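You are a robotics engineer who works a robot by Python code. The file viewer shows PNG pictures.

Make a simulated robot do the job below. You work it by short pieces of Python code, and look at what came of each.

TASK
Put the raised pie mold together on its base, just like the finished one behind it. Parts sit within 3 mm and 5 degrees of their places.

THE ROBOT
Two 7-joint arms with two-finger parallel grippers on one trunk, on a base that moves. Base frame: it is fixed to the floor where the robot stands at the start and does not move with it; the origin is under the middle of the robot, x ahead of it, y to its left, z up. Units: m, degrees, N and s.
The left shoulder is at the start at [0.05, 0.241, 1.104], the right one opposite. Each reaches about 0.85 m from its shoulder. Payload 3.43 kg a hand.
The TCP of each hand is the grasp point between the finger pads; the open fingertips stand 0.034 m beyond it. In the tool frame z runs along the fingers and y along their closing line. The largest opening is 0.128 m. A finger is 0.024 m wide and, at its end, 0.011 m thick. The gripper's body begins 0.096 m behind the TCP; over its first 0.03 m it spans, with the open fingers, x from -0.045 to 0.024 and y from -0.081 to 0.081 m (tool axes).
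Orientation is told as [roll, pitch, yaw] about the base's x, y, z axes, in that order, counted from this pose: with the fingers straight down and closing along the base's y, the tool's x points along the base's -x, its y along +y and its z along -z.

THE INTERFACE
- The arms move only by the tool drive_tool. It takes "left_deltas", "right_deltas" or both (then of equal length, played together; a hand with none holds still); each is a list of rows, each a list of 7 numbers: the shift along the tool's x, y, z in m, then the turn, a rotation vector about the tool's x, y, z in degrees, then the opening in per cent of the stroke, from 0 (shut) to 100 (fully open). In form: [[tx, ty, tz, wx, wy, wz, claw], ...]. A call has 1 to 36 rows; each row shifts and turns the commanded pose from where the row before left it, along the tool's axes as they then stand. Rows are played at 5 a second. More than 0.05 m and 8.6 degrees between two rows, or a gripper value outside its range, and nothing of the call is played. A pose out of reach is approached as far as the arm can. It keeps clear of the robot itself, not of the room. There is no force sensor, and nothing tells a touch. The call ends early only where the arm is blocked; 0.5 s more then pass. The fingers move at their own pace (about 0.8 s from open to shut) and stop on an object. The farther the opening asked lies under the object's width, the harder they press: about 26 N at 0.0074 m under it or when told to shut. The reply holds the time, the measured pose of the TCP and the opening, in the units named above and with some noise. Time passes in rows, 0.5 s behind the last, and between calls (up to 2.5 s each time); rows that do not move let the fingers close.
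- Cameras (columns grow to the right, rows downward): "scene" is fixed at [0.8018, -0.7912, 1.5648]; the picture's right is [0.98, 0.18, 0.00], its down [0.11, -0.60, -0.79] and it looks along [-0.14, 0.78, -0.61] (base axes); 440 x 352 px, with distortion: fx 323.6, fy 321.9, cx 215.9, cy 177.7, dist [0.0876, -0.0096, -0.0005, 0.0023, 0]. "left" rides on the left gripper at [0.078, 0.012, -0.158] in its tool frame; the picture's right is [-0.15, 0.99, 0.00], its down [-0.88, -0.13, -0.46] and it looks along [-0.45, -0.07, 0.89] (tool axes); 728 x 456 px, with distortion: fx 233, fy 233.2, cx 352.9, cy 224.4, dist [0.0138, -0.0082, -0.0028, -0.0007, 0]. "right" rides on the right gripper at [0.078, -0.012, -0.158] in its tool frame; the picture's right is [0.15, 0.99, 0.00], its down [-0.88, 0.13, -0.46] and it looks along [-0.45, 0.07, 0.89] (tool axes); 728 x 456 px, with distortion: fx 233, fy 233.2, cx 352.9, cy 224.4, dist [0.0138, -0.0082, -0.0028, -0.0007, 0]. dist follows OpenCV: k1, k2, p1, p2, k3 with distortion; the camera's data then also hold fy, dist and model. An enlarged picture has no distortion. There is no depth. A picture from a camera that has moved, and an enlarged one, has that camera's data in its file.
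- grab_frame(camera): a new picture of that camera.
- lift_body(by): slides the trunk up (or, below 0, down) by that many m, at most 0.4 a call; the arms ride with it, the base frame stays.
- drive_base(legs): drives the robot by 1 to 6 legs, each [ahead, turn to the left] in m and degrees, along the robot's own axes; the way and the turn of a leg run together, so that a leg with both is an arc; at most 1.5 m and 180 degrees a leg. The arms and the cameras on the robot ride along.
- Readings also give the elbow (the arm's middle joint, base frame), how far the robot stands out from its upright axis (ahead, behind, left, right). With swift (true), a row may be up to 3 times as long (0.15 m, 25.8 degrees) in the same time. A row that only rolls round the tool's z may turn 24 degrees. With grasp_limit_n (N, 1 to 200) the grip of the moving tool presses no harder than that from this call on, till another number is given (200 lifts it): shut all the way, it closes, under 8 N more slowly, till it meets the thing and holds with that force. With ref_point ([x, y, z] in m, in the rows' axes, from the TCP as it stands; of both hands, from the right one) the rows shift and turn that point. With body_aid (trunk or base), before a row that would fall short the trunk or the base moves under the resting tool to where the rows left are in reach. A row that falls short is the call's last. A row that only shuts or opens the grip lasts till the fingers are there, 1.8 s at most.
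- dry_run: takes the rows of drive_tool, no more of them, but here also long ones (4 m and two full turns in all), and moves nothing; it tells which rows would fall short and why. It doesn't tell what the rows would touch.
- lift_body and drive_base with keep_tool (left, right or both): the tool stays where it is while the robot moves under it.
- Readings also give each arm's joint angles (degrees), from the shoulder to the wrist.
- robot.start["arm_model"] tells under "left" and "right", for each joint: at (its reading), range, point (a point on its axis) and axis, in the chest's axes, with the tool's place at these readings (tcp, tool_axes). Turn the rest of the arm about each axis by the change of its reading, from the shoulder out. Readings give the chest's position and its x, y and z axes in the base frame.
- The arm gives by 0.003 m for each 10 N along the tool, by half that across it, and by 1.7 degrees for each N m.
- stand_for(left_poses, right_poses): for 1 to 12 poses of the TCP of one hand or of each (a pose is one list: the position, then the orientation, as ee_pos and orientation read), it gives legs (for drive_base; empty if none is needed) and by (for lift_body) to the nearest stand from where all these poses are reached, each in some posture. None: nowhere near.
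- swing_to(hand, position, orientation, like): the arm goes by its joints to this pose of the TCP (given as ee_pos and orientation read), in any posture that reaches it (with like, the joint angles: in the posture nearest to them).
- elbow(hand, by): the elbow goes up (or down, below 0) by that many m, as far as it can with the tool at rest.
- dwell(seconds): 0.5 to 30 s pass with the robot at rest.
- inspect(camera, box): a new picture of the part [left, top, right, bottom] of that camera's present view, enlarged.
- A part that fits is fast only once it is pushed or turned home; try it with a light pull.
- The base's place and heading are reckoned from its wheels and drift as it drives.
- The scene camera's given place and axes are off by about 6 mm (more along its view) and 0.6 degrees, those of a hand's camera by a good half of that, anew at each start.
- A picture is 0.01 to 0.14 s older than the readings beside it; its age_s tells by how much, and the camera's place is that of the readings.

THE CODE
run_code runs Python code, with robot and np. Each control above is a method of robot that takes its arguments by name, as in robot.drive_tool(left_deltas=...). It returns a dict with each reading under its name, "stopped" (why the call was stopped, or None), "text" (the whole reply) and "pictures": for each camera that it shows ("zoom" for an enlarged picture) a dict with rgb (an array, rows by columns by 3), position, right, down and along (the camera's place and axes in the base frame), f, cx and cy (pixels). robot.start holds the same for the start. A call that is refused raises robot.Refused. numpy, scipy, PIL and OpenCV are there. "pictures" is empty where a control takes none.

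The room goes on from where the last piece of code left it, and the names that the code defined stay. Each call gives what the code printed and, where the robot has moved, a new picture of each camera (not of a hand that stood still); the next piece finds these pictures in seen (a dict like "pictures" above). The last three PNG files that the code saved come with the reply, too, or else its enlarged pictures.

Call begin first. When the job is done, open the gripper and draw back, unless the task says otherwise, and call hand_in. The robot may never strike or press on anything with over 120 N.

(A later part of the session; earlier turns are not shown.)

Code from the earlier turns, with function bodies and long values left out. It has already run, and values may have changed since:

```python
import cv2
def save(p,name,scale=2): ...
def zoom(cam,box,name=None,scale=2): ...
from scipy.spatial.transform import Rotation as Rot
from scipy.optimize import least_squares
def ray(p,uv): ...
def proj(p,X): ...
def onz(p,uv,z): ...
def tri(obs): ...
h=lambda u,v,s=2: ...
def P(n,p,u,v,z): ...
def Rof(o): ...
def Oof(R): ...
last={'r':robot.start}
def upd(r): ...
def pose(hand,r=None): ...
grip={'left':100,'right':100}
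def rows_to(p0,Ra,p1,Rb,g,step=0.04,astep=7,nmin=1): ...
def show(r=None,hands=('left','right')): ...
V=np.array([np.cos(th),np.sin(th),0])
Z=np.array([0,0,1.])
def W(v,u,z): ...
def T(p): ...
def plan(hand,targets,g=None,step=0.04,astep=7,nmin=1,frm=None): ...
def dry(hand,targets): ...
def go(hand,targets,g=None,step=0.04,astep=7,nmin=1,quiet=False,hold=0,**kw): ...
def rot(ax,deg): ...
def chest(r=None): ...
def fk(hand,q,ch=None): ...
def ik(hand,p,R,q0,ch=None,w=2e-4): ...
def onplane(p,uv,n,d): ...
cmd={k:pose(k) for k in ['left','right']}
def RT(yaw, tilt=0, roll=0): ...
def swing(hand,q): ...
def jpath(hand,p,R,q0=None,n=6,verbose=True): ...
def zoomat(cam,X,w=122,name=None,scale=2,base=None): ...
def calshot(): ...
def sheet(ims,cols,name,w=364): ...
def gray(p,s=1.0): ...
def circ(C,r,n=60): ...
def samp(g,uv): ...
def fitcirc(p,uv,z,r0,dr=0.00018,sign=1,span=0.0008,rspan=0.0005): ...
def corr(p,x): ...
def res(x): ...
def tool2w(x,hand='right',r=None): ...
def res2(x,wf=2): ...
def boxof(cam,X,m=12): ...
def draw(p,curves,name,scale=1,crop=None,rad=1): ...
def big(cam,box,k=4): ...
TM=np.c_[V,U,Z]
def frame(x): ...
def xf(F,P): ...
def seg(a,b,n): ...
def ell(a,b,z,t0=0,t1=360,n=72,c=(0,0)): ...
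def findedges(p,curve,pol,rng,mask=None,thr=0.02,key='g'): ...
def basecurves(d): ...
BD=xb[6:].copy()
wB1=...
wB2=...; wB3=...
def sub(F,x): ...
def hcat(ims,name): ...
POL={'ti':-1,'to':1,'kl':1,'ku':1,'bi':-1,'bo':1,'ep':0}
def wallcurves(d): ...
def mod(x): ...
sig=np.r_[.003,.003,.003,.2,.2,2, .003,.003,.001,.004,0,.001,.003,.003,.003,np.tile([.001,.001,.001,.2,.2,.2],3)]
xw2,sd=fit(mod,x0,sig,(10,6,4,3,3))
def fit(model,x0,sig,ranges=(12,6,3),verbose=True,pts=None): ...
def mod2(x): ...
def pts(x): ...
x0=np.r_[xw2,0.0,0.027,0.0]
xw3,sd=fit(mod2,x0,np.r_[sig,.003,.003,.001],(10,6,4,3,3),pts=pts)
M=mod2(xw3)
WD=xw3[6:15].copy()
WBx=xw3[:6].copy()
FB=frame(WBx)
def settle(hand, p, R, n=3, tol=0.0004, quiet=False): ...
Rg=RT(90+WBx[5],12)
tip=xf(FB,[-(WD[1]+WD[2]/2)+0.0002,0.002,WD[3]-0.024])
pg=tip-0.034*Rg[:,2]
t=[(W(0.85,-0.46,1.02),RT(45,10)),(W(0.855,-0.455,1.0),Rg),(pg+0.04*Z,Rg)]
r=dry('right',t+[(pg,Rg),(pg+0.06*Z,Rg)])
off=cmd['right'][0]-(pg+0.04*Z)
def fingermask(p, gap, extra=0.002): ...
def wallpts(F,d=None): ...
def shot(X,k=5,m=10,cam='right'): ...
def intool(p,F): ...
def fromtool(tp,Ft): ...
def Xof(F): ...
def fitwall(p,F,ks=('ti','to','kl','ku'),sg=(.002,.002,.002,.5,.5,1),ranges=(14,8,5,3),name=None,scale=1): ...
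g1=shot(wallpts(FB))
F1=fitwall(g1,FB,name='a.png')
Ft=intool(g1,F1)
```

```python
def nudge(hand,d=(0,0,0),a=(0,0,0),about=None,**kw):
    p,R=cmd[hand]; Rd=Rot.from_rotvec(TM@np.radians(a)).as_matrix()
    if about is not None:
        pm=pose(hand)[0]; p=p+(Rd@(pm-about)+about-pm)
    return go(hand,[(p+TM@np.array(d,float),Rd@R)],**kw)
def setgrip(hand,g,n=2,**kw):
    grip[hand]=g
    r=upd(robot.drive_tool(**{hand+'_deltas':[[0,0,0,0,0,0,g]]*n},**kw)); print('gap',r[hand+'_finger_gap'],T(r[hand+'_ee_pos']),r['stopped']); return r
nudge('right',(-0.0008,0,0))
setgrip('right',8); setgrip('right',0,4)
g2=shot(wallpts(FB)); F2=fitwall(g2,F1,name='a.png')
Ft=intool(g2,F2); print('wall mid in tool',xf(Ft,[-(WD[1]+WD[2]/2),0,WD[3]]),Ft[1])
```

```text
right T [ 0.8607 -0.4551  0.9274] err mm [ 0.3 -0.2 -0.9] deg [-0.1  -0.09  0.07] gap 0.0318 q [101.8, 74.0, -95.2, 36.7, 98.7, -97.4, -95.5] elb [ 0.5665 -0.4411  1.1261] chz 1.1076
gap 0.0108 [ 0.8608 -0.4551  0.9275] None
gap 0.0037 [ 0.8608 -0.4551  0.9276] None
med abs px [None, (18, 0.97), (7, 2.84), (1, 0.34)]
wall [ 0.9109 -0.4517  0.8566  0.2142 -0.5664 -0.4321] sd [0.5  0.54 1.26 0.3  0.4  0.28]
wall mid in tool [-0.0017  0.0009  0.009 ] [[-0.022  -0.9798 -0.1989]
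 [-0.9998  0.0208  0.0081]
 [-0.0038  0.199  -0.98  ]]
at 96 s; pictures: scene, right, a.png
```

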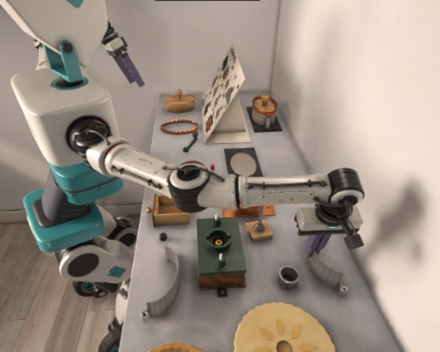

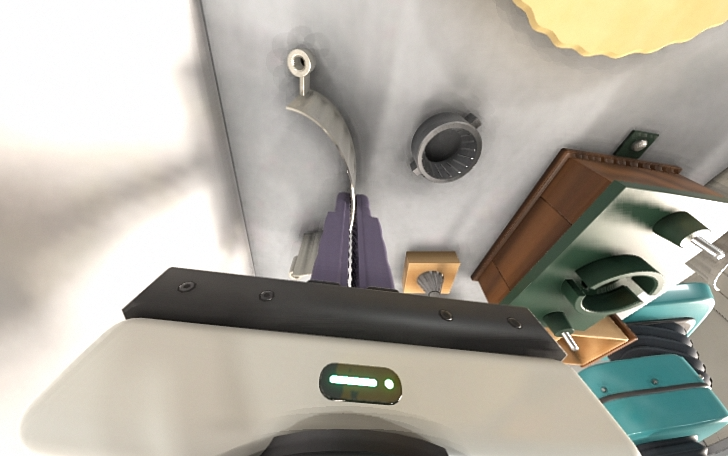

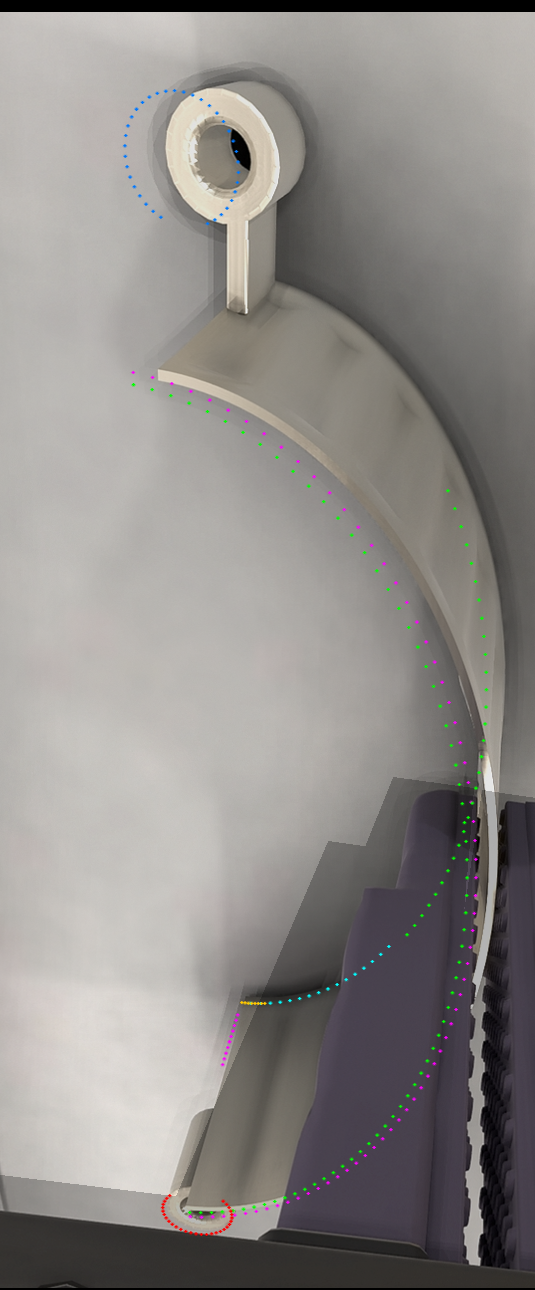

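```python
def wkey(d=None):
    a,b,t,H,hd,ro,z1,z2,fl=WD if d is None else d; g=0.0005
    return dict(kl=[0,-hd,z1],ku=[0,hd,z2],tm=[-g,-a-t/2,H],tp=[-g,a+t/2,H],tpi=[-g,a,H],bp=[-g,a-fl,0],tmi=[-g,-a,H],bm=[-g,-a+fl,0],mid=[-b-t/2,0,H])
def pnp(p,F,ob,sg=(.005,.005,.005,3,3,3),key=None):
    K=key or wkey(); sg=np.array(sg)
    f=lambda y: np.r_[np.concatenate([proj(p,xf(sub(F,y*sg),K[k]))-uv for k,uv in ob.items()]),y]
    s_=least_squares(f,np.zeros(6)); Fn=sub(F,s_.x*sg); print('pnp',Xof(Fn),s_.fun[:-6].round(1)); return Fn
F2=pnp(g2,F1,dict(kl=(222,155),tm=(158,375),bp=(243,997),tpi=(186,1207)))
Ft=intool(g2,F2)
nudge('right',(0,0,0.03),step=0.008)
upd(robot.dwell(seconds=0.5))
F3=fromtool(pose('right'),Ft)
g3=shot(wallpts(F3)); F3=fitwall(g3,F3,name='a.png',sg=(.002,.002,.002,2,2,2))
Ft=intool(g3,F3); print('wall mid in tool',xf(Ft,wkey()['mid']),Ft[1])
```

```text
pnp [ 0.9082 -0.4534  0.8571 -0.3428 -1.2094 -2.0372] [-0.9  0.2  0.9 -0.1  1.  -0.5 -1.   0.4]
right T [ 0.8596 -0.4541  0.9576] err mm [-0.8  0.8 -0.7] deg [-0.1  -0.09  0.07] gap 0.0037 q [105.9, 72.7, -93.8, 35.0, 95.2, -101.5, -95.5] elb [ 0.5721 -0.4336  1.1391] chz 1.1076
med abs px [(16, 1.44), (9, 1.02), (14, 1.56), None]
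wall [ 0.9082 -0.4499  0.8863  0.7414 -0.5649 -2.1336] sd [1.32 0.26 1.81 0.42 0.83 0.65]
wall mid in tool [-0.0034  0.0025  0.0091] [[ 0.0071 -0.9817 -0.1902]
 [-0.9999 -0.0089  0.0083]
 [-0.0098  0.1901 -0.9817]]
at 98 s; pictures: scene, right, a.png
```

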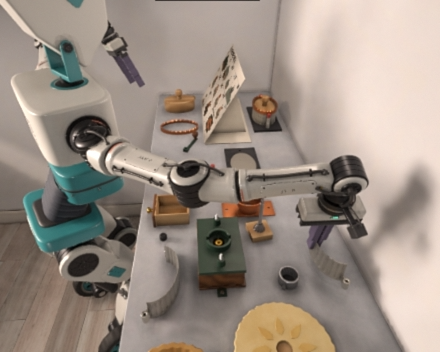

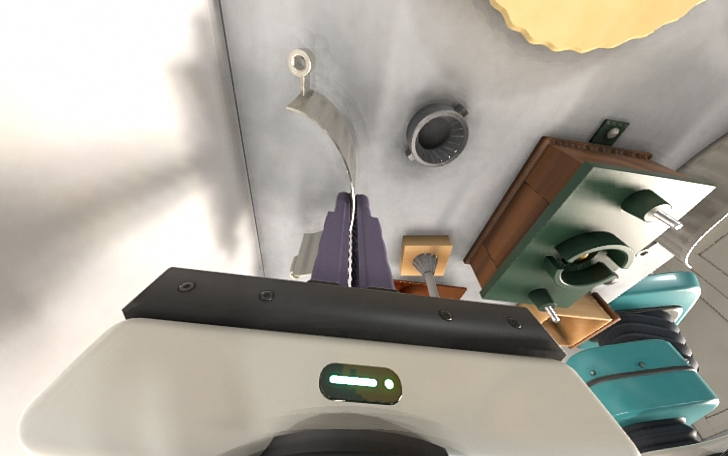

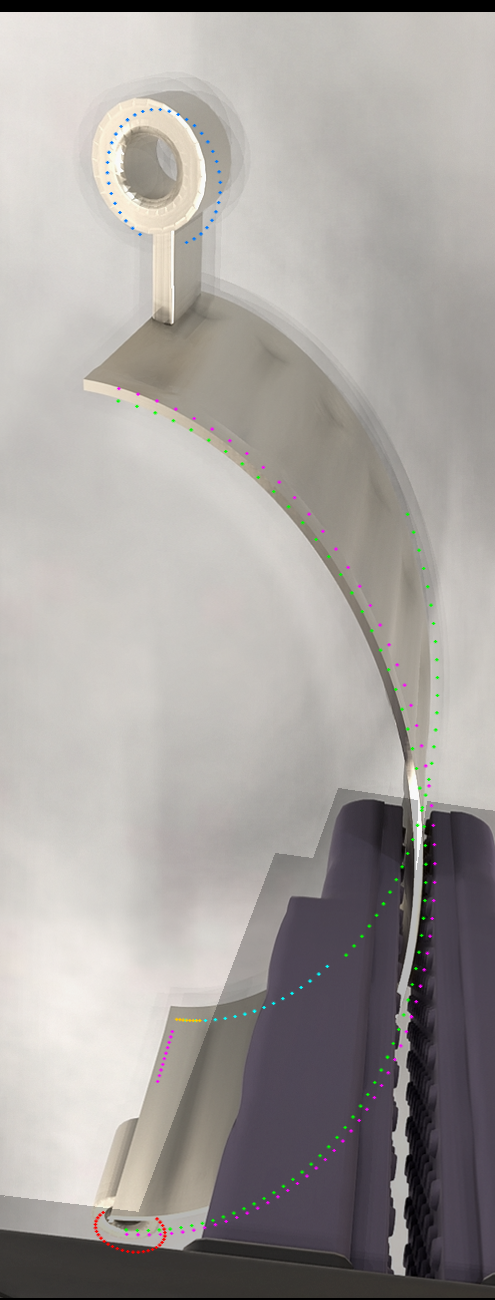

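```python
def crops(p,uvs,name,half=25,sc=7,cols=4,marks=None):
    ims=[]
    for j,uv in enumerate(uvs):
        u0,v0=int(round(uv[0])),int(round(uv[1]))
        im=np.pad(p['rgb'],((half,half),(half,half),(0,0)))[v0:v0+2*half+1,u0:u0+2*half+1]
        lo,hi=np.percentile(im,0.5),np.percentile(im,99.8)
        im=np.clip((im.astype(float)-lo)/max(hi-lo,1)*235+10,0,255).astype(np.uint8)
        im=cv2.resize(im,None,fx=sc,fy=sc,interpolation=cv2.INTER_CUBIC)
        c=int((half+.5)*sc)
        st=5 if half<40 else 10
        for k in range(-(half//st)*st,half+1,st):
            for l in range(-(half//st)*st,half+1,st): cv2.circle(im,(c+k*sc,c+l*sc),2 if (k==0 and l==0) else 1,(255,0,0) if (k==0 or l==0) else (0,90,255),-1)
        if marks is not None:
            for q in np.array(marks).reshape(-1,2):
                q=(q-[u0,v0])*sc+c
                if np.all(np.abs(q)<3000): cv2.circle(im,(int(q[0]),int(q[1])),2,(0,220,0),-1)
        cv2.putText(im,f'{u0},{v0}',(5,18),cv2.FONT_HERSHEY_SIMPLEX,0.6,(255,0,255),2)
        ims.append(im)
    sheet(ims,min(cols,len(ims)),name,ims[0].shape[1])
crops(g3,[(84,385),(170,1007),(113,1213),(417,810),(149,99),(149,233),(94,166),(205,166)],'a.png')
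print(proj(g3,tool2w([[0.012,0,0.034],[0.012,0,-0.06]])))
```

```text
[[ 420.8608  815.4907]
 [ 413.7576 1130.1574]]
at 98 s; pictures: a.png
```

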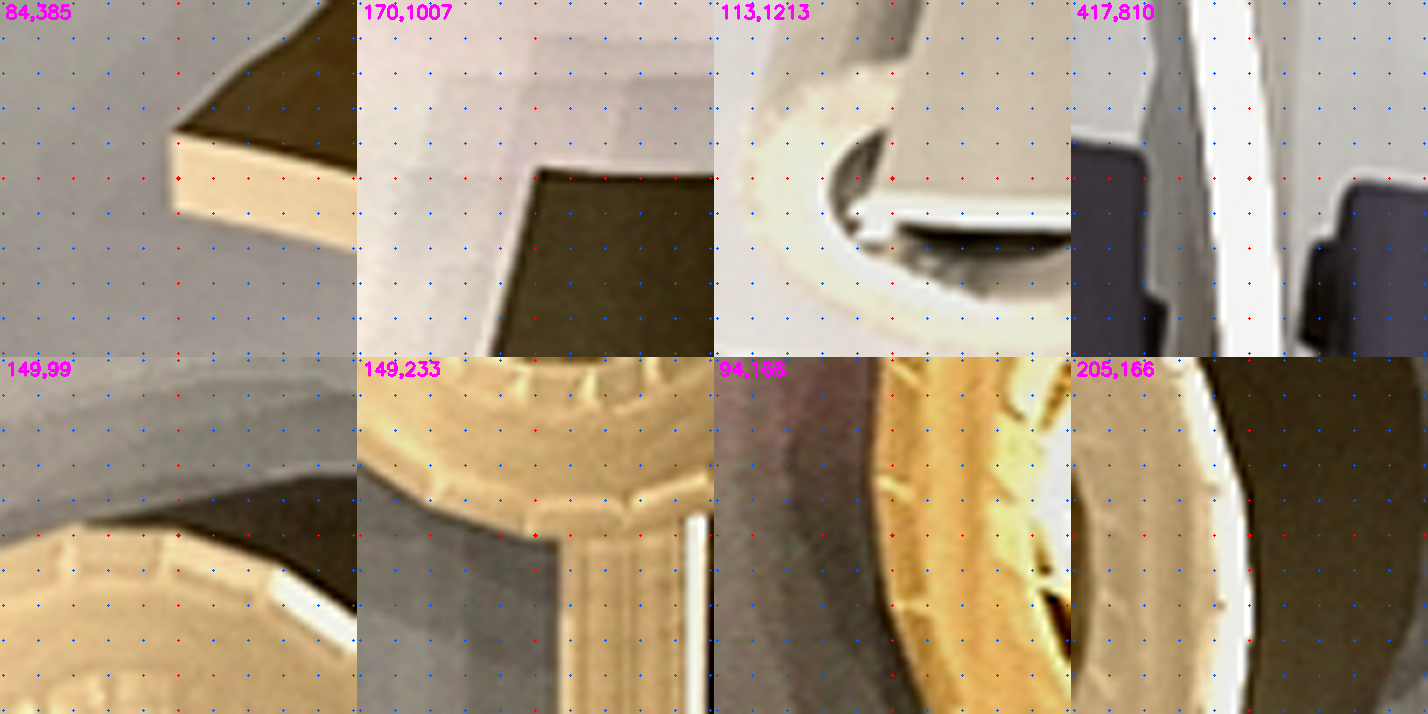

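```python
def fitwall2(p,F,ob,ks=('ti','to','kl'),sg=(.004,.004,.004,3,3,3),name=None,scale=1,w=1.5):
    F=pnp(p,F,ob,sg); cv_=wallcurves(WD); K=wkey()
    md=lambda x:[(p,xf(sub(F,x),cv_[k]),0) for k in ks]
    x,sd=fit(md,np.zeros(6),sg,(4,3,3),pts=lambda x:[(p,xf(sub(F,x),K[k]),np.array(uv),w) for k,uv in ob.items()]); Fn=sub(F,x)
    print('wall',Xof(Fn),'sd',(sd*[1000,1000,1000,1,1,1]).round(2))
    if name: draw(p,[xf(Fn,cv_[k]) for k in cv_],name,scale)
    return Fn
F3=fitwall2(g3,F3,dict(tm=(83,384),bp=(170.4,1005.7),tpi=(111.2,1214.3),kl=(149.5,165.7)),name='a.png')
Ft=intool(g3,F3); print('wall mid in tool',xf(Ft,wkey()['mid']),Ft[1])
```

```text
pnp [ 0.91   -0.4516  0.885  -0.364  -0.6662 -2.0745] [ 0.9 -0.1  1.1 -0.6 -1.   0.5 -0.9  0.1]
med abs px [(26, 0.54), (27, 0.81), (36, 0.51)]
pts [array([ 0.8, -0.1]), array([ 1.1, -0.4]), array([-1.1,  0.2]), array([-1.1,  1.1])]
wall [ 0.91   -0.4514  0.8848 -0.2879 -0.6485 -2.056 ] sd [0.1  0.1  0.17 0.07 0.09 0.04]
wall mid in tool [-0.0027  0.0007  0.0106] [[ 0.0055 -0.9782 -0.2078]
 [-0.9999 -0.0077  0.0096]
 [-0.011   0.2077 -0.9781]]
at 98 s; pictures: a.png
```

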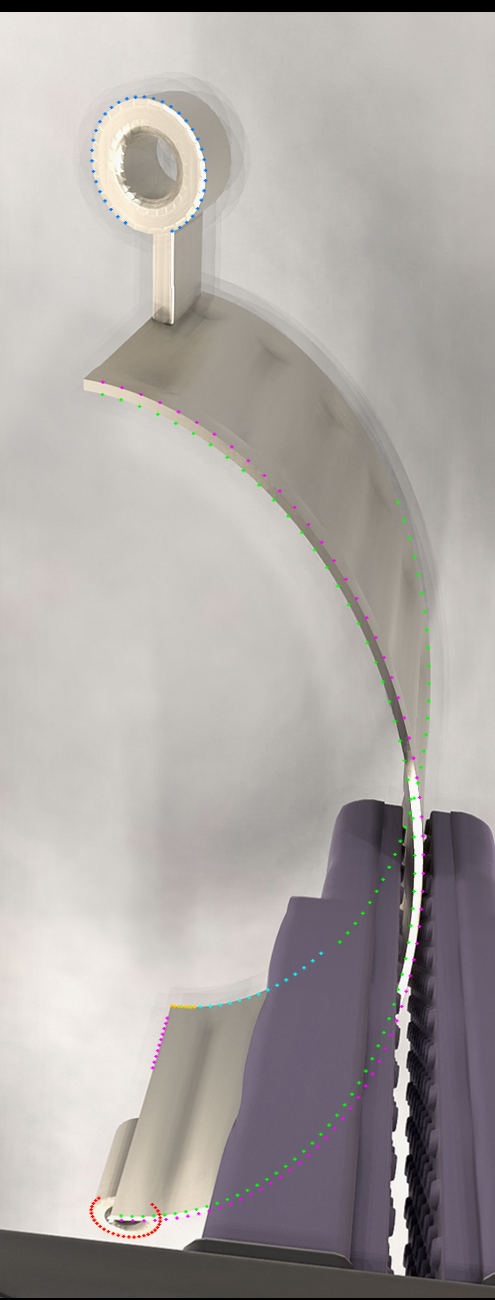

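```python
FtB=Ft
def toolfor(F,Ft):
    R=F[1]@Ft[1].T; return F[0]-R@Ft[0],R
FBase=frame([0.7577,-0.0151,0.8655,-0.1,-0.4,-1.55])
pt,Rt=toolfor(FBase,FtB); print(T(pt))
p0=cmd['right'][0]
t=[(p0+0.035*Z-0.005*V,cmd['right'][1]),(W(0.855,-0.25,0.995),Rt),(W(0.83,-0.05,0.995),Rt),(pt+0.055*Z,Rt),(pt+0.025*Z,Rt)]
r=dry('right',t)
if 'every row' in r['text']:
    go('right',t,step=0.015); settle('right',pt+0.025*Z,Rt)
    F=fromtool(pose('right'),FtB)
    basepts=lambda Fb: xf(Fb,[[a*BD[1],b*BD[0],0] for a in (-1,1) for b in (-1,1)])
    g4=shot(np.r_[wallpts(F),basepts(FBase)])
    draw(g4,[xf(F,c) for c in wallcurves(WD).values()]+[xf(FBase,c) for c,_ in basecurves(BD)],'a.png')
```

```text
[ 0.7076 -0.0184  0.938 ]
every row is in reach
right T [ 0.7057 -0.0211  0.9638] err mm [-1.9 -2.6  0.8] deg [ 0.01  0.05 -0.05] gap 0.0 q [108.9, 54.7, -98.3, 102.0, 105.0, -83.3, -12.9] elb [ 0.6132 -0.3523  1.1666] chz 1.1041
settled [ 0.7076 -0.0188  0.9621] err [-0.  -0.3 -0.9] [ 0.01  0.05 -0.05] cmd off [ 1.1  2.5 -0.6]
at 110 s; pictures: scene, right, a.png
```

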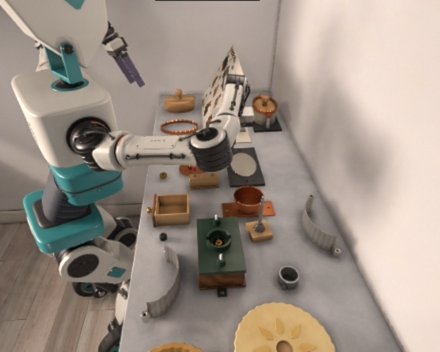

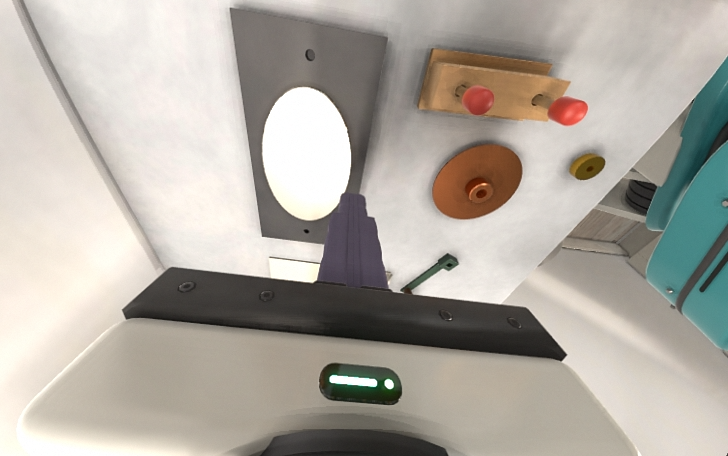

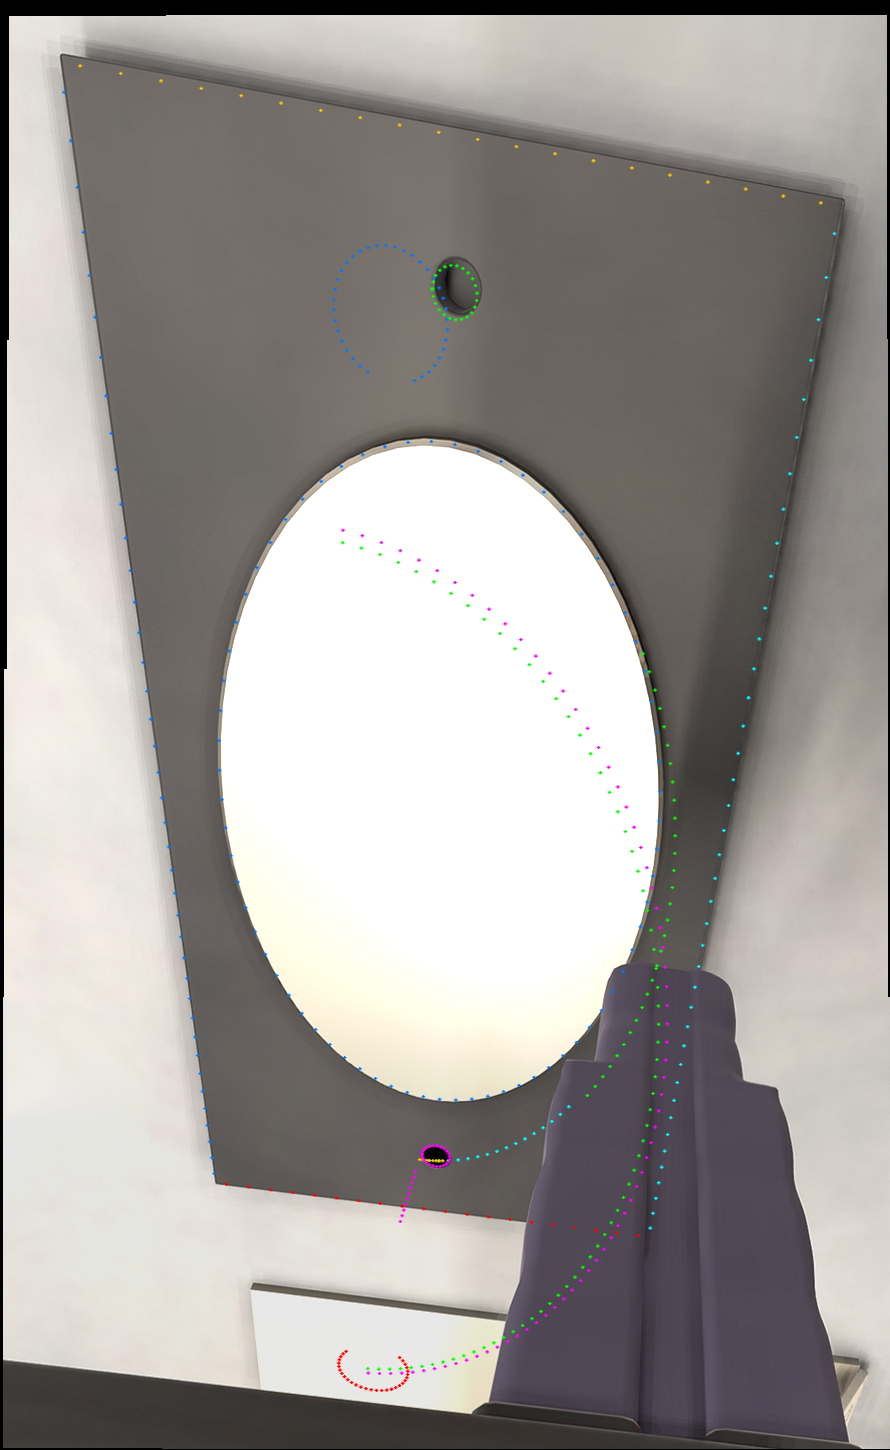

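```python
def fitbase(p,F,sg=(.002,.002,.002,.5,.5,.7),ranges=(14,8,5,3),idx=range(7)):
    bc=basecurves(BD); bc=[bc[i] for i in idx]
    md=lambda x:[(p,xf(sub(F,x),c),pol) for c,pol in bc]
    x,sd=fit(md,np.zeros(6),sg,ranges); Fn=sub(F,x)
    print('base',Xof(Fn),'sd',(sd*[1000,1000,1000,1,1,1]).round(2)); return Fn
Fb4=fitbase(g4,FBase)
t=[(W(0.75,-0.03,1.03),RT(90,12)),(W(0.86,-0.1,1.03),RT(90,12)),(W(0.86,-0.42,1.0),RT(90,12))]
r=dry('right',t)
if 'every row' in r['text']:
    go('right',t,g=40,step=0.03); upd(robot.dwell(seconds=0.5))
    g5=shot(wallpts(sub(FB,[0,0.03,0,0,0,0])),m=30); save(g5,'a.png',1)
    zoom('scene',[270,175,370,275],'b.png')
```

```text
med abs px [(40, 0.05), (11, 0.29), (24, 0.44), (20, 0.07), (24, 1.05), (24, 0.56), (61, 0.45)]
base [ 0.7571 -0.0159  0.8669 -0.1028 -0.2647 -1.5743] sd [0.05 0.04 0.15 0.07 0.17 0.03]
every row is in reach
right T [ 0.8586 -0.4213  1.0002] err mm [-1.4 -1.3  0.2] deg [ 0.2  -0.1  -0.32] gap 0.0513 q [113.6, 71.0, -96.5, 39.3, 95.0, -106.2, -90.4] elb [ 0.5705 -0.4292  1.1502] chz 1.1042
at 115 s; pictures: scene, right, a.png, b.png
```

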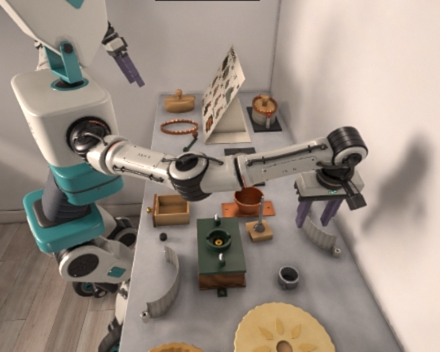

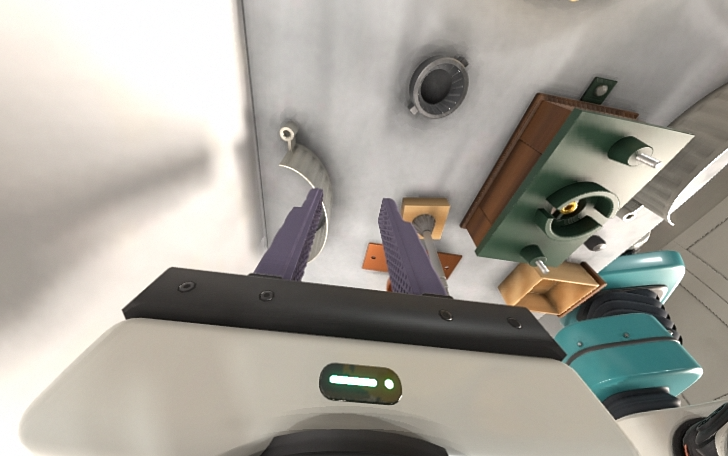

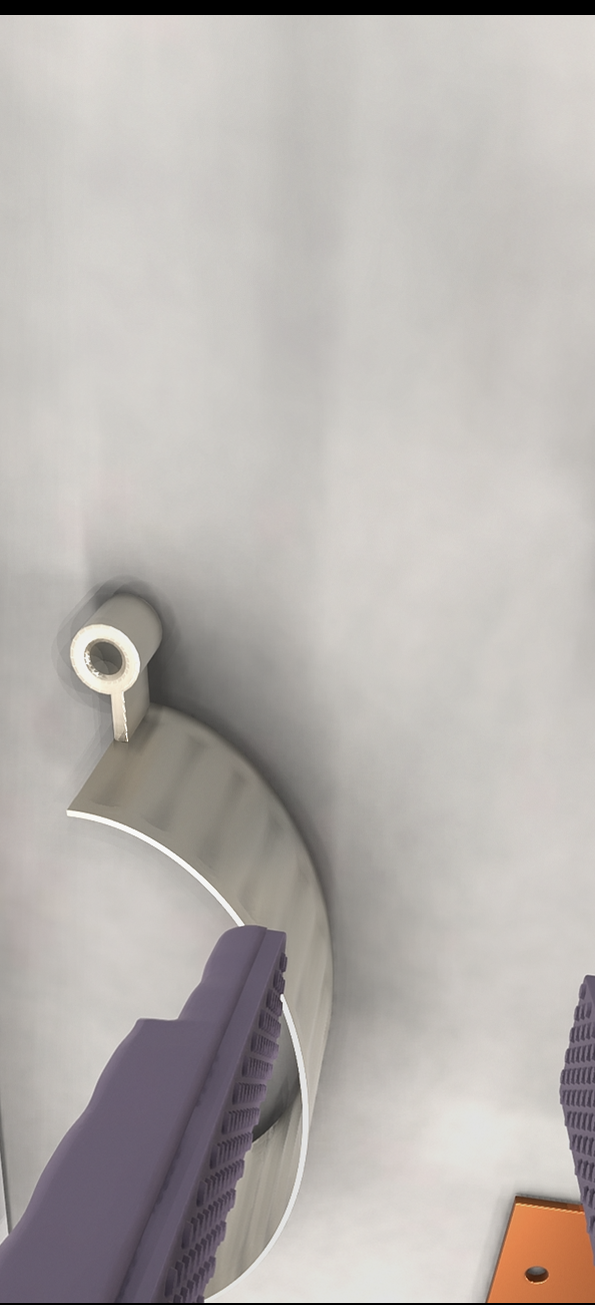

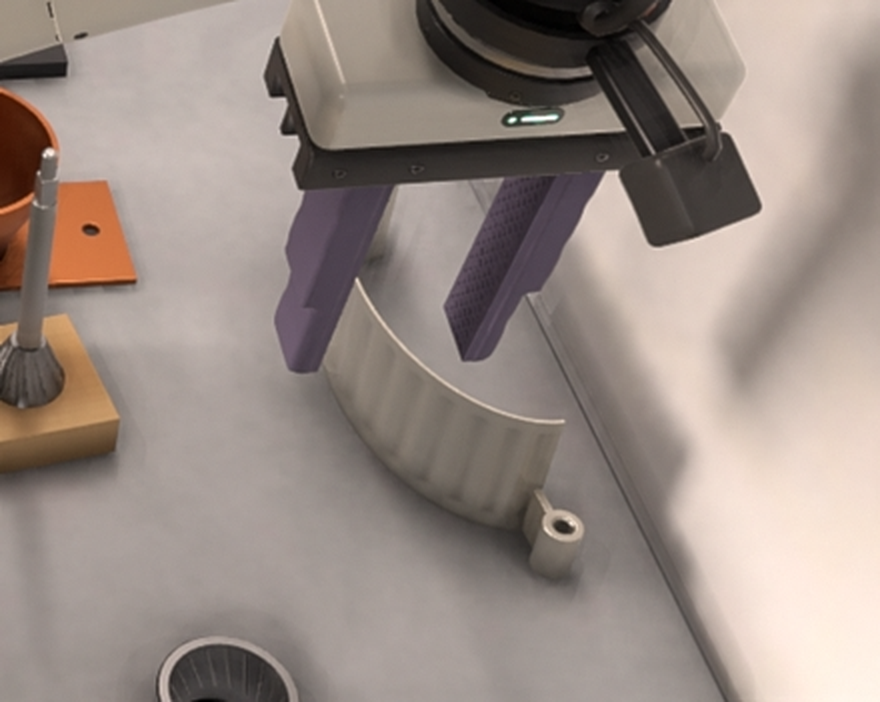

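```python
k1=onz(g5,(105,659),0.856+WD[6]); k2=onz(g5,(68,812),0.856+WD[3]); print(T(k1),T(k2))
t=[(W(0.875,-0.37,1.0),RT(90,10))]
r=dry('right',t)
if 'every row' in r['text']:
    go('right',t,g=80,step=0.03); upd(robot.dwell(seconds=0.5))
    Fg=frame([T(k1)[0]+0.003,T(k1)[1]+0.0955,0.856,0,0,-1.5])
    g6=shot(wallpts(Fg),m=18); draw(g6,[xf(Fg,c) for c in wallcurves(WD).values()],'a.png')
```

```text
[ 0.9373 -0.4382  0.8806] [ 0.9355 -0.42    0.919 ]
every row is in reach
right T [ 0.8733 -0.3712  1.0023] err mm [-1.7 -1.2  2.3] deg [-0.1  0.  -0.2] gap 0.1026 q [115.0, 66.6, -102.0, 42.9, 98.6, -103.9, -83.2] elb [ 0.5815 -0.4086  1.1599] chz 1.1043
at 117 s; pictures: scene, right, a.png
```

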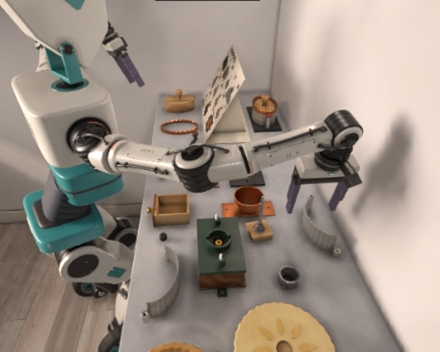

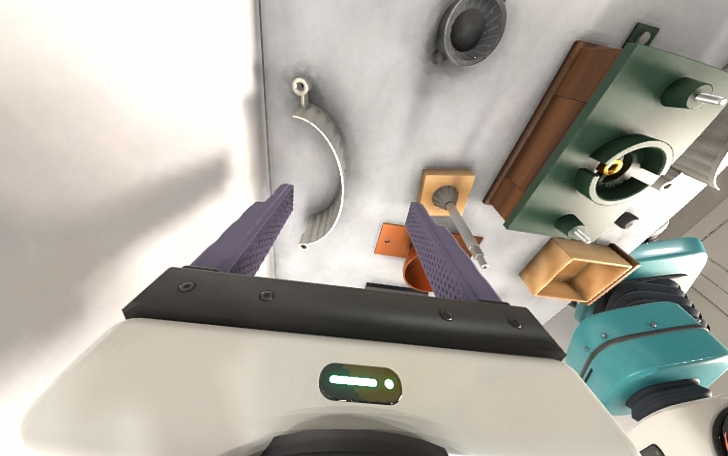

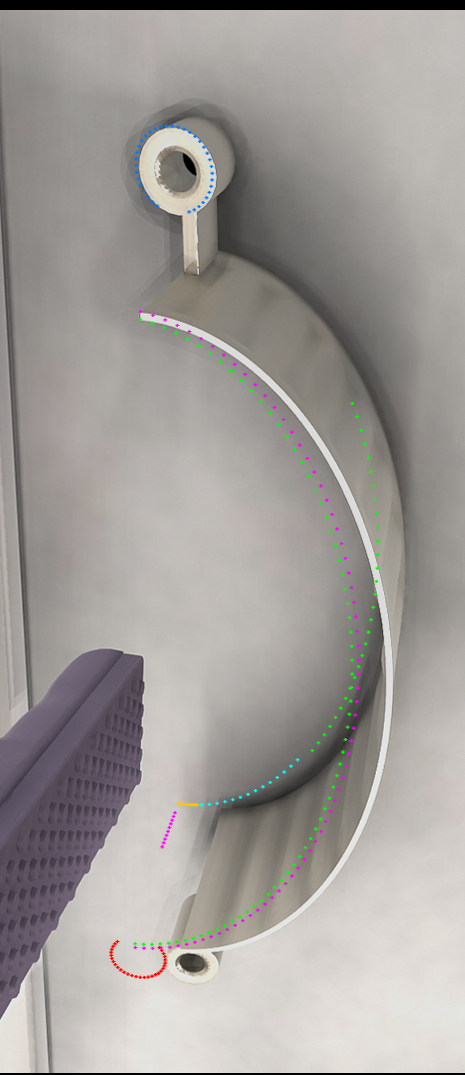

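```python
Fg=pnp(g6,Fg,dict(kl=(177,170),tm=(141,316),bp=(218,808),ku=(192,964)),(.01,.01,.001,.3,.3,5))
FB=fitwall(g6,Fg,ranges=(6,4,3))
xB=Xof(FB); xB[3:5]=0; FB=frame(xB)
Rg=RT(90+xB[5],12)
tip=xf(FB,[-(WD[1]+WD[2]/2)-0.0006,0.004,WD[3]-0.047]); pg=tip-0.034*Rg[:,2]; print(T(pg))
t=[(pg+0.075*Z,Rg),(pg+0.05*Z,Rg)]
r=dry('right',t+[(pg,Rg)])
if 'every row' in r['text']:
    go('right',t[:1],g=25,step=0.015,hold=3); settle('right',pg+0.075*Z,Rg)
    nudge('right',(0,0,-0.075),step=0.012); settle('right',pg,Rg)
    g7=shot(wallpts(FB)); F7=fitwall(g7,FB,name='a.png')
    Ft=intool(g7,F7); print('wall mid in tool',xf(Ft,wkey()['mid']),Ft[1])
```

```text
pnp [ 0.9329 -0.343   0.8566 -0.2289 -0.6101  2.5651] [-0.1  0.6 -0.1 -0.6  2.3  0.3 -1.9 -0.4]
med abs px [(70, 0.15), (70, 0.15), (36, 0.13), (30, 0.49)]
wall [ 0.9328 -0.3426  0.8558 -0.1358 -0.423   2.6847] sd [0.14 0.13 0.19 0.09 0.14 0.07]
[ 0.8821 -0.348   0.9051]
every row is in reach
right T [ 0.8817 -0.3495  0.9799] err mm [-0.4 -1.4 -0.2] deg [ 0.1   0.   -0.08] gap 0.0317 q [110.4, 65.3, -100.6, 42.0, 102.0, -100.9, -85.3] elb [ 0.5912 -0.4036  1.1495] chz 1.1043
settled [ 0.8813 -0.3486  0.9794] err [-0.8 -0.6 -0.7] [-0.3  -0.01  0.32] cmd off [ 0.3  0.8 -1.1]
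right T [ 0.8803 -0.3486  0.9034] err mm [-2.1 -1.3 -0.6] deg [ 0.   -0.    0.06] gap 0.0317 q [99.9, 68.8, -99.3, 47.6, 104.3, -91.4, -85.0] elb [ 0.5835 -0.4161  1.1201] chz 1.1043
settled [ 0.881  -0.3458  0.9059] err [-1.1  2.3  0.8] [0.2  0.01 0.52] cmd off [-0.1  2.8  0.5]
med abs px [(47, 0.12), (38, 0.14), (36, 0.18), None]
wall [ 0.9314 -0.3426  0.8574 -0.0892 -0.3739  2.7501] sd [0.29 0.08 0.47 0.12 0.24 0.17]
wall mid in tool [-0.0038  0.0002 -0.0137] [[ 0.0063 -0.9771 -0.2129]
 [-0.9999 -0.0079  0.0065]
 [-0.008   0.2128 -0.9771]]
at 126 s; pictures: scene, right, a.png
```

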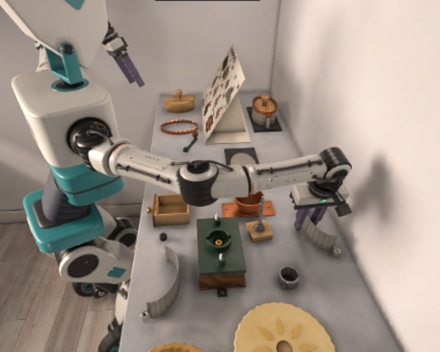

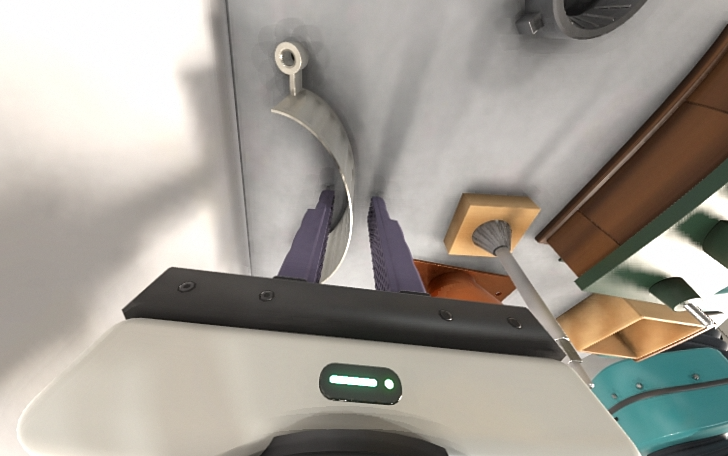

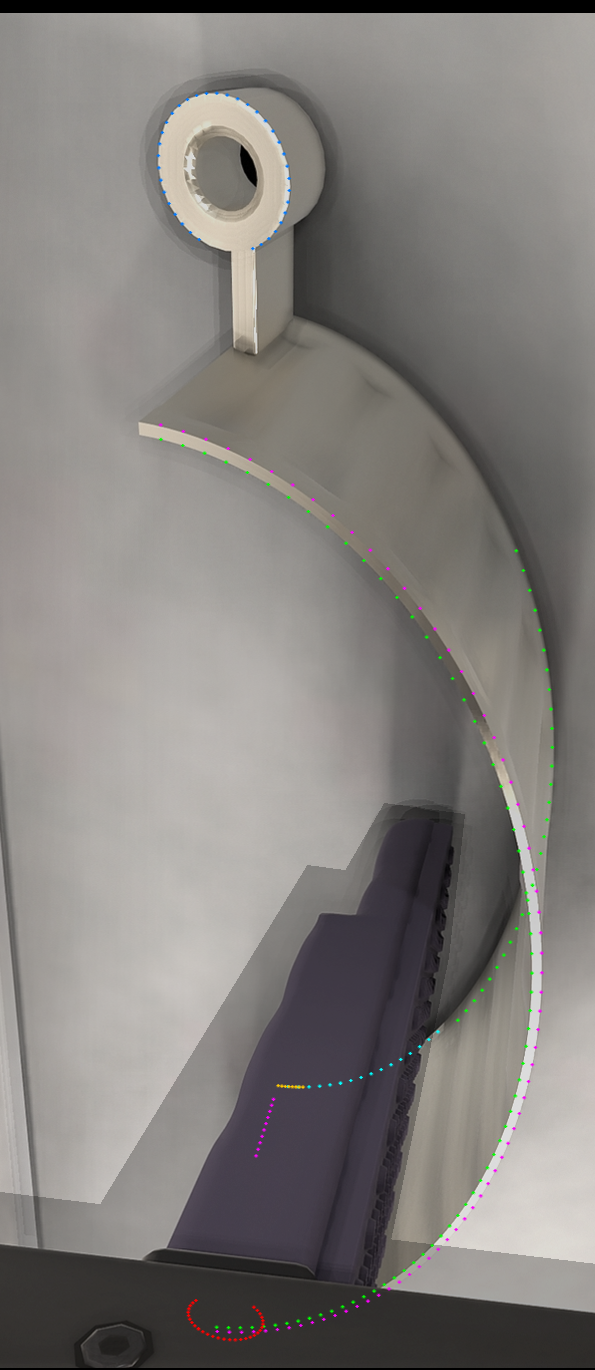

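```python
setgrip('right',8); setgrip('right',0,4,grasp_limit_n=200)
def kz():
    z=zoom('right',[230,25,382,120]); return z
ks=[kz()]
nudge('right',(0,0,0.005),step=0.003); ks.append(kz())
for i in range(4):
    r=upd(robot.dwell(seconds=1.5)); print(r['right_finger_gap'],T(r['right_ee_pos'])); ks.append(kz())
sheet([k['rgb'] for k in ks],3,'a.png',485)
def track(a,b,box):
    ga=cv2.cvtColor(a['rgb'],cv2.COLOR_RGB2GRAY).astype(np.float32); gb=cv2.cvtColor(b['rgb'],cv2.COLOR_RGB2GRAY).astype(np.float32)
    e=lambda g:np.hypot(cv2.Sobel(cv2.GaussianBlur(g,(0,0),1),-1,1,0),cv2.Sobel(cv2.GaussianBlur(g,(0,0),1),-1,0,1))**0.7
    m=cv2.matchTemplate(e(gb),e(ga)[box[1]:box[3],box[0]:box[2]],cv2.TM_CCOEFF_NORMED); j,i=np.unravel_index(m.argmax(),m.shape)
    sub_=lambda a_,b_,c_:0.5*(a_-c_)/(a_-2*b_+c_)
    try: di,dj=sub_(*m[j,i-1:i+2]),sub_(*m[j-1:j+2,i])
    except Exception: di=dj=0
    return np.array([i+di-box[0],j+dj-box[1]]).round(1),round(float(m.max()),2)
for k in ks[1:]: print(track(ks[0],k,[200,70,390,260]),track(ks[0],k,[190,380,300,450]))
```

```text
gap 0.0107 [ 0.8811 -0.3458  0.9059] None
gap 0.0041 [ 0.881  -0.3458  0.9059] None
right T [ 0.8809 -0.348   0.9096] err mm [-1.1 -2.8 -1. ] deg [ 0.   -0.    0.11] gap 0.0041 q [100.3, 68.9, -98.7, 47.6, 104.2, -92.2, -84.9] elb [ 0.5855 -0.4162  1.1211] chz 1.1043
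0.0041 [ 0.8811 -0.3479  0.9095]
0.0038 [ 0.8811 -0.3479  0.9095]
0.0038 [ 0.8811 -0.3479  0.9095]
0.0038 [ 0.8811 -0.3479  0.9095]
(array([ 0.6, -0.1]), 0.94) (array([ 0.8, -0. ]), 0.99)
(array([ 1.2, -0.6]), 0.94) (array([-0. , -0.9]), 0.98)
(array([ 1.7, -0.6]), 0.94) (array([ 0.7, -0.8]), 0.99)
(array([ 1.9, -0.8]), 0.96) (array([ 1.1, -1. ]), 0.99)
(array([ 2.1, -0.9]), 0.96) (array([ 1.3, -1.1]), 0.99)
at 135 s; pictures: scene, right, a.png
```

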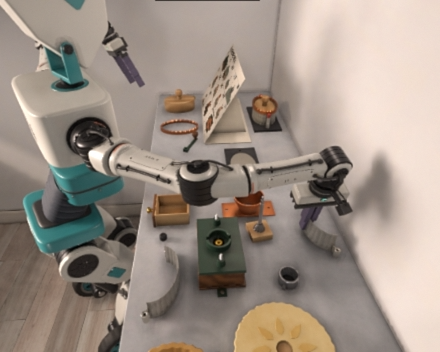

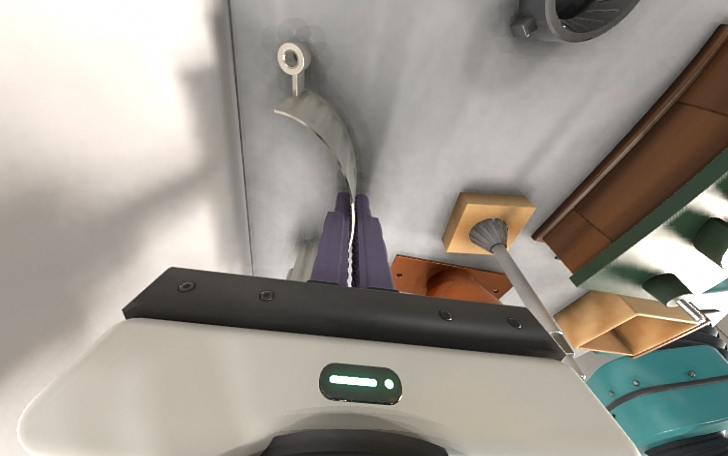

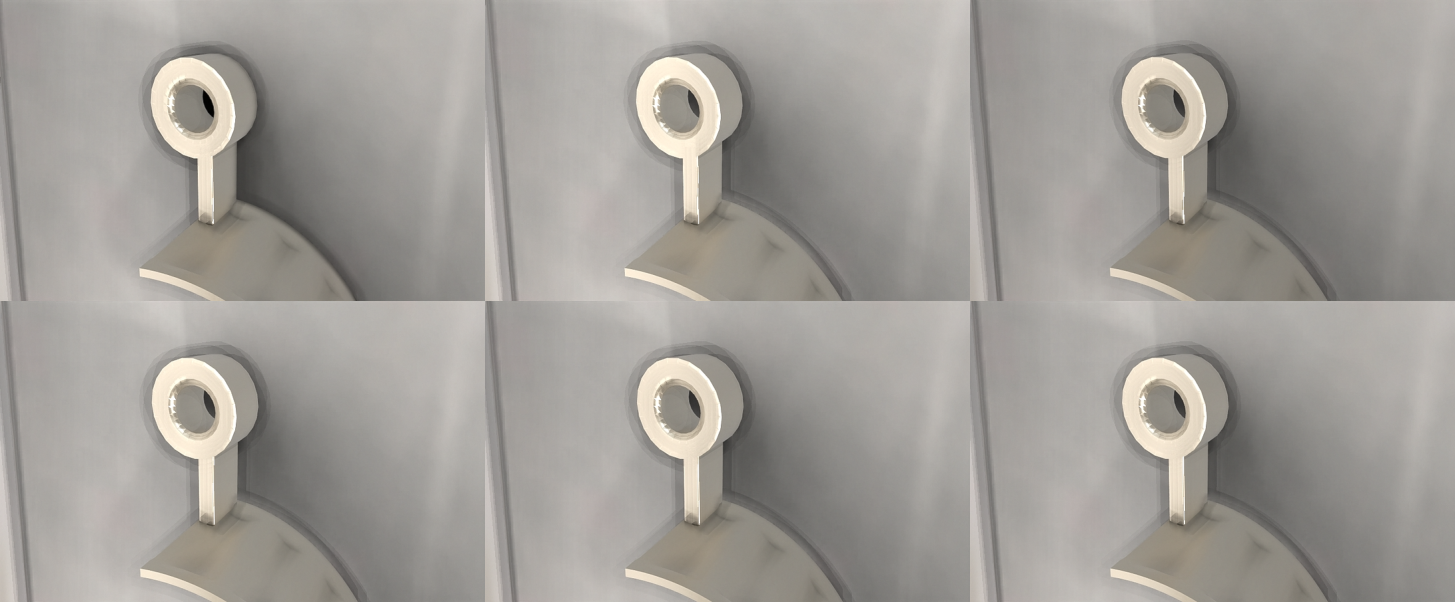

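```python
def holdcheck(ref,boxes=([200,70,390,260],[190,380,300,450])):
    k=kz(); o=[track(ref,k,b) for b in boxes]; print('   hold',o,last['r']['right_finger_gap']); return max(np.abs(a[0]).max() for a in o)
kref=ks[-1]
for d in [(-0.004,0.02,0.004),(-0.006,0.05,0),(-0.006,0.07,0),(0,0.08,0)]:
    nudge('right',d,step=0.006)
    if holdcheck(kref)>12: break
```

```text
right T [ 0.8767 -0.3259  0.9147] err mm [-1.3 -0.7  0.1] deg [-0.1  -0.01  0.11] gap 0.0038 q [100.7, 69.2, -98.0, 52.2, 103.8, -91.9, -80.6] elb [ 0.5848 -0.4184  1.1268] chz 1.1043
   hold [(array([ 0.1, -0. ]), 0.97), (array([ 0.1, -0. ]), 0.99)] 0.0038
right T [ 0.8715 -0.2769  0.9148] err mm [-0.6 -1.7  0.2] deg [ 0.   -0.    0.11] gap 0.0038 q [101.7, 68.1, -99.7, 60.1, 104.8, -89.4, -71.9] elb [ 0.586  -0.4129  1.1284] chz 1.1041
   hold [(array([ 0.1, -0.1]), 0.93), (array([ 0.3, -0.1]), 0.93)] 0.0038
right T [ 0.8639 -0.2045  0.9156] err mm [-2.2  0.7  1. ] deg [-0.1  -0.01  0.21] gap 0.0038 q [100.1, 63.5, -98.6, 65.7, 104.6, -86.6, -62.1] elb [ 0.5983 -0.3915  1.1297] chz 1.1089
   hold [(array([ 0.2, -0.1]), 0.95), (array([ 0.4, -0.1]), 0.97)] 0.0038
right T [ 0.8634 -0.1263  0.9152] err mm [-2.6 -1.1  0.6] deg [-0.1  -0.01  0.21] gap 0.0038 q [98.2, 54.5, -96.7, 64.4, 104.2, -85.0, -54.5] elb [ 0.6212 -0.3514  1.1334] chz 1.1089
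   hold [(array([ 0.1, -0.2]), 0.92), (array([ 0.4, -0.2]), 0.97)] 0.0038
at 144 s; pictures: scene, right, 318_zoom.png, 320_zoom.png, 322_zoom.png
```

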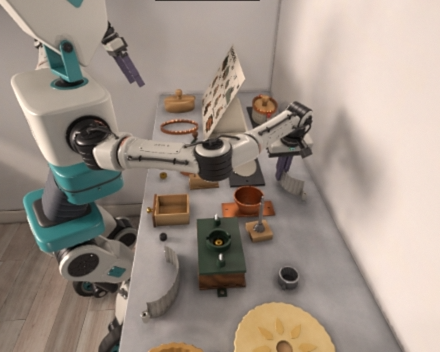

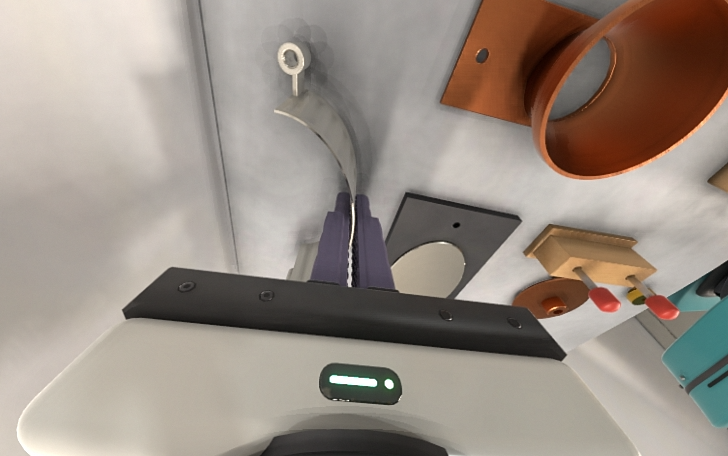

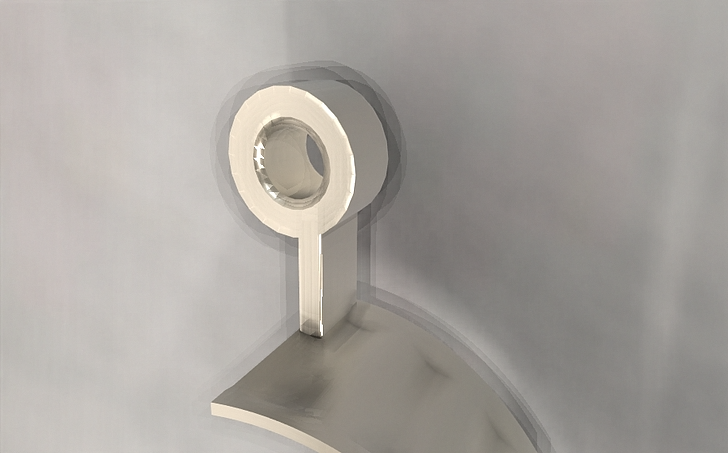

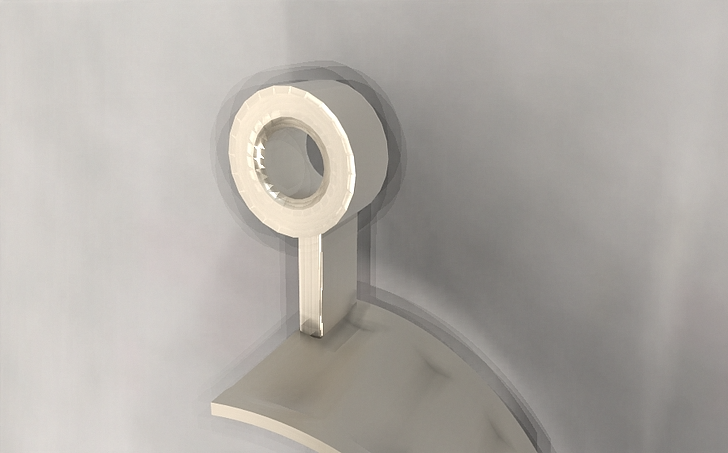

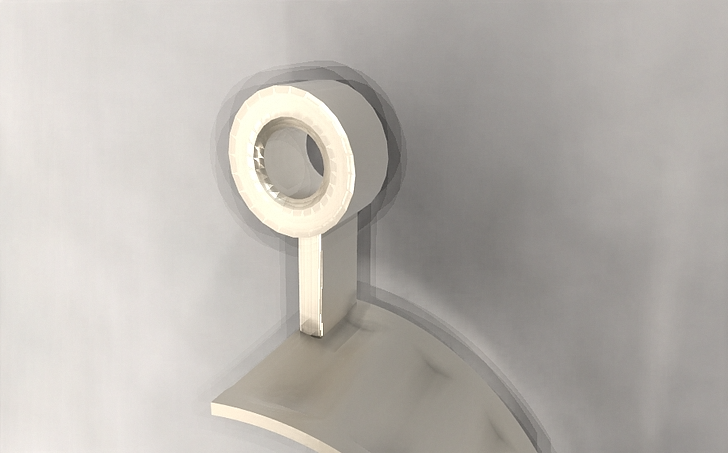

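```python
FtB=intool(g7,F7)
pt,Rt=toolfor(FBase,FtB); print(T(pt))
go('right',[(W(0.862,T(pt)[1],T(pt)[2]+0.012),Rt)],step=0.006); holdcheck(kref)
go('right',[(pt+0.012*Z+0.07*V,Rt)],step=0.006); holdcheck(kref)
go('right',[(pt+0.010*Z,Rt)],step=0.006); holdcheck(kref)
upd(robot.dwell(seconds=0.5))
F=fromtool(pose('right'),FtB)
g8=shot(np.r_[wallpts(F),basepts(FBase)])
draw(g8,[xf(F,c) for c in wallcurves(WD).values()]+[xf(FBase,c) for c,_ in basecurves(BD)],'a.png');
K=wkey()
crops(g8,proj(g8,xf(F,[K['tm'],K['bp'],K['kl'],K['bm']])),'b.png',half=35,sc=5)
```

```text
[ 0.7072 -0.0145  0.914 ]
right T [ 0.8628 -0.0164  0.9261] err mm [ 0.8 -1.9  0.1] deg [-0.39  0.13  0.12] gap 0.0038 q [99.9, 39.0, -99.1, 56.7, 106.1, -83.1, -43.0] elb [ 0.6413 -0.2673  1.1471] chz 1.1055
   hold [(array([ 0.1, -0.1]), 0.84), (array([ 0.4, -0.1]), 0.94)] 0.0038
right T [ 0.7747 -0.0161  0.9274] err mm [-2.5 -1.6  1.4] deg [-0.19 -0.07  0.08] gap 0.0038 q [102.1, 49.9, -99.1, 86.0, 102.7, -79.9, -24.7] elb [ 0.6268 -0.3273  1.1519] chz 1.109
   hold [(array([ 0.1, -0.1]), 0.71), (array([ 0.4, -0.1]), 0.92)] 0.0038
right T [ 0.7057 -0.0168  0.9266] err mm [-1.4 -2.4  2.6] deg [-0.19  0.03  0.1 ] gap 0.0038 q [106.0, 54.8, -100.9, 103.3, 102.0, -78.4, -12.5] elb [ 0.6166 -0.3542  1.1525] chz 1.102
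   hold [(array([ 0.2, -0.2]), 0.85), (array([ 0.9, -0.1]), 0.67)] 0.0038
at 155 s; pictures: scene, right, a.png, b.png
```

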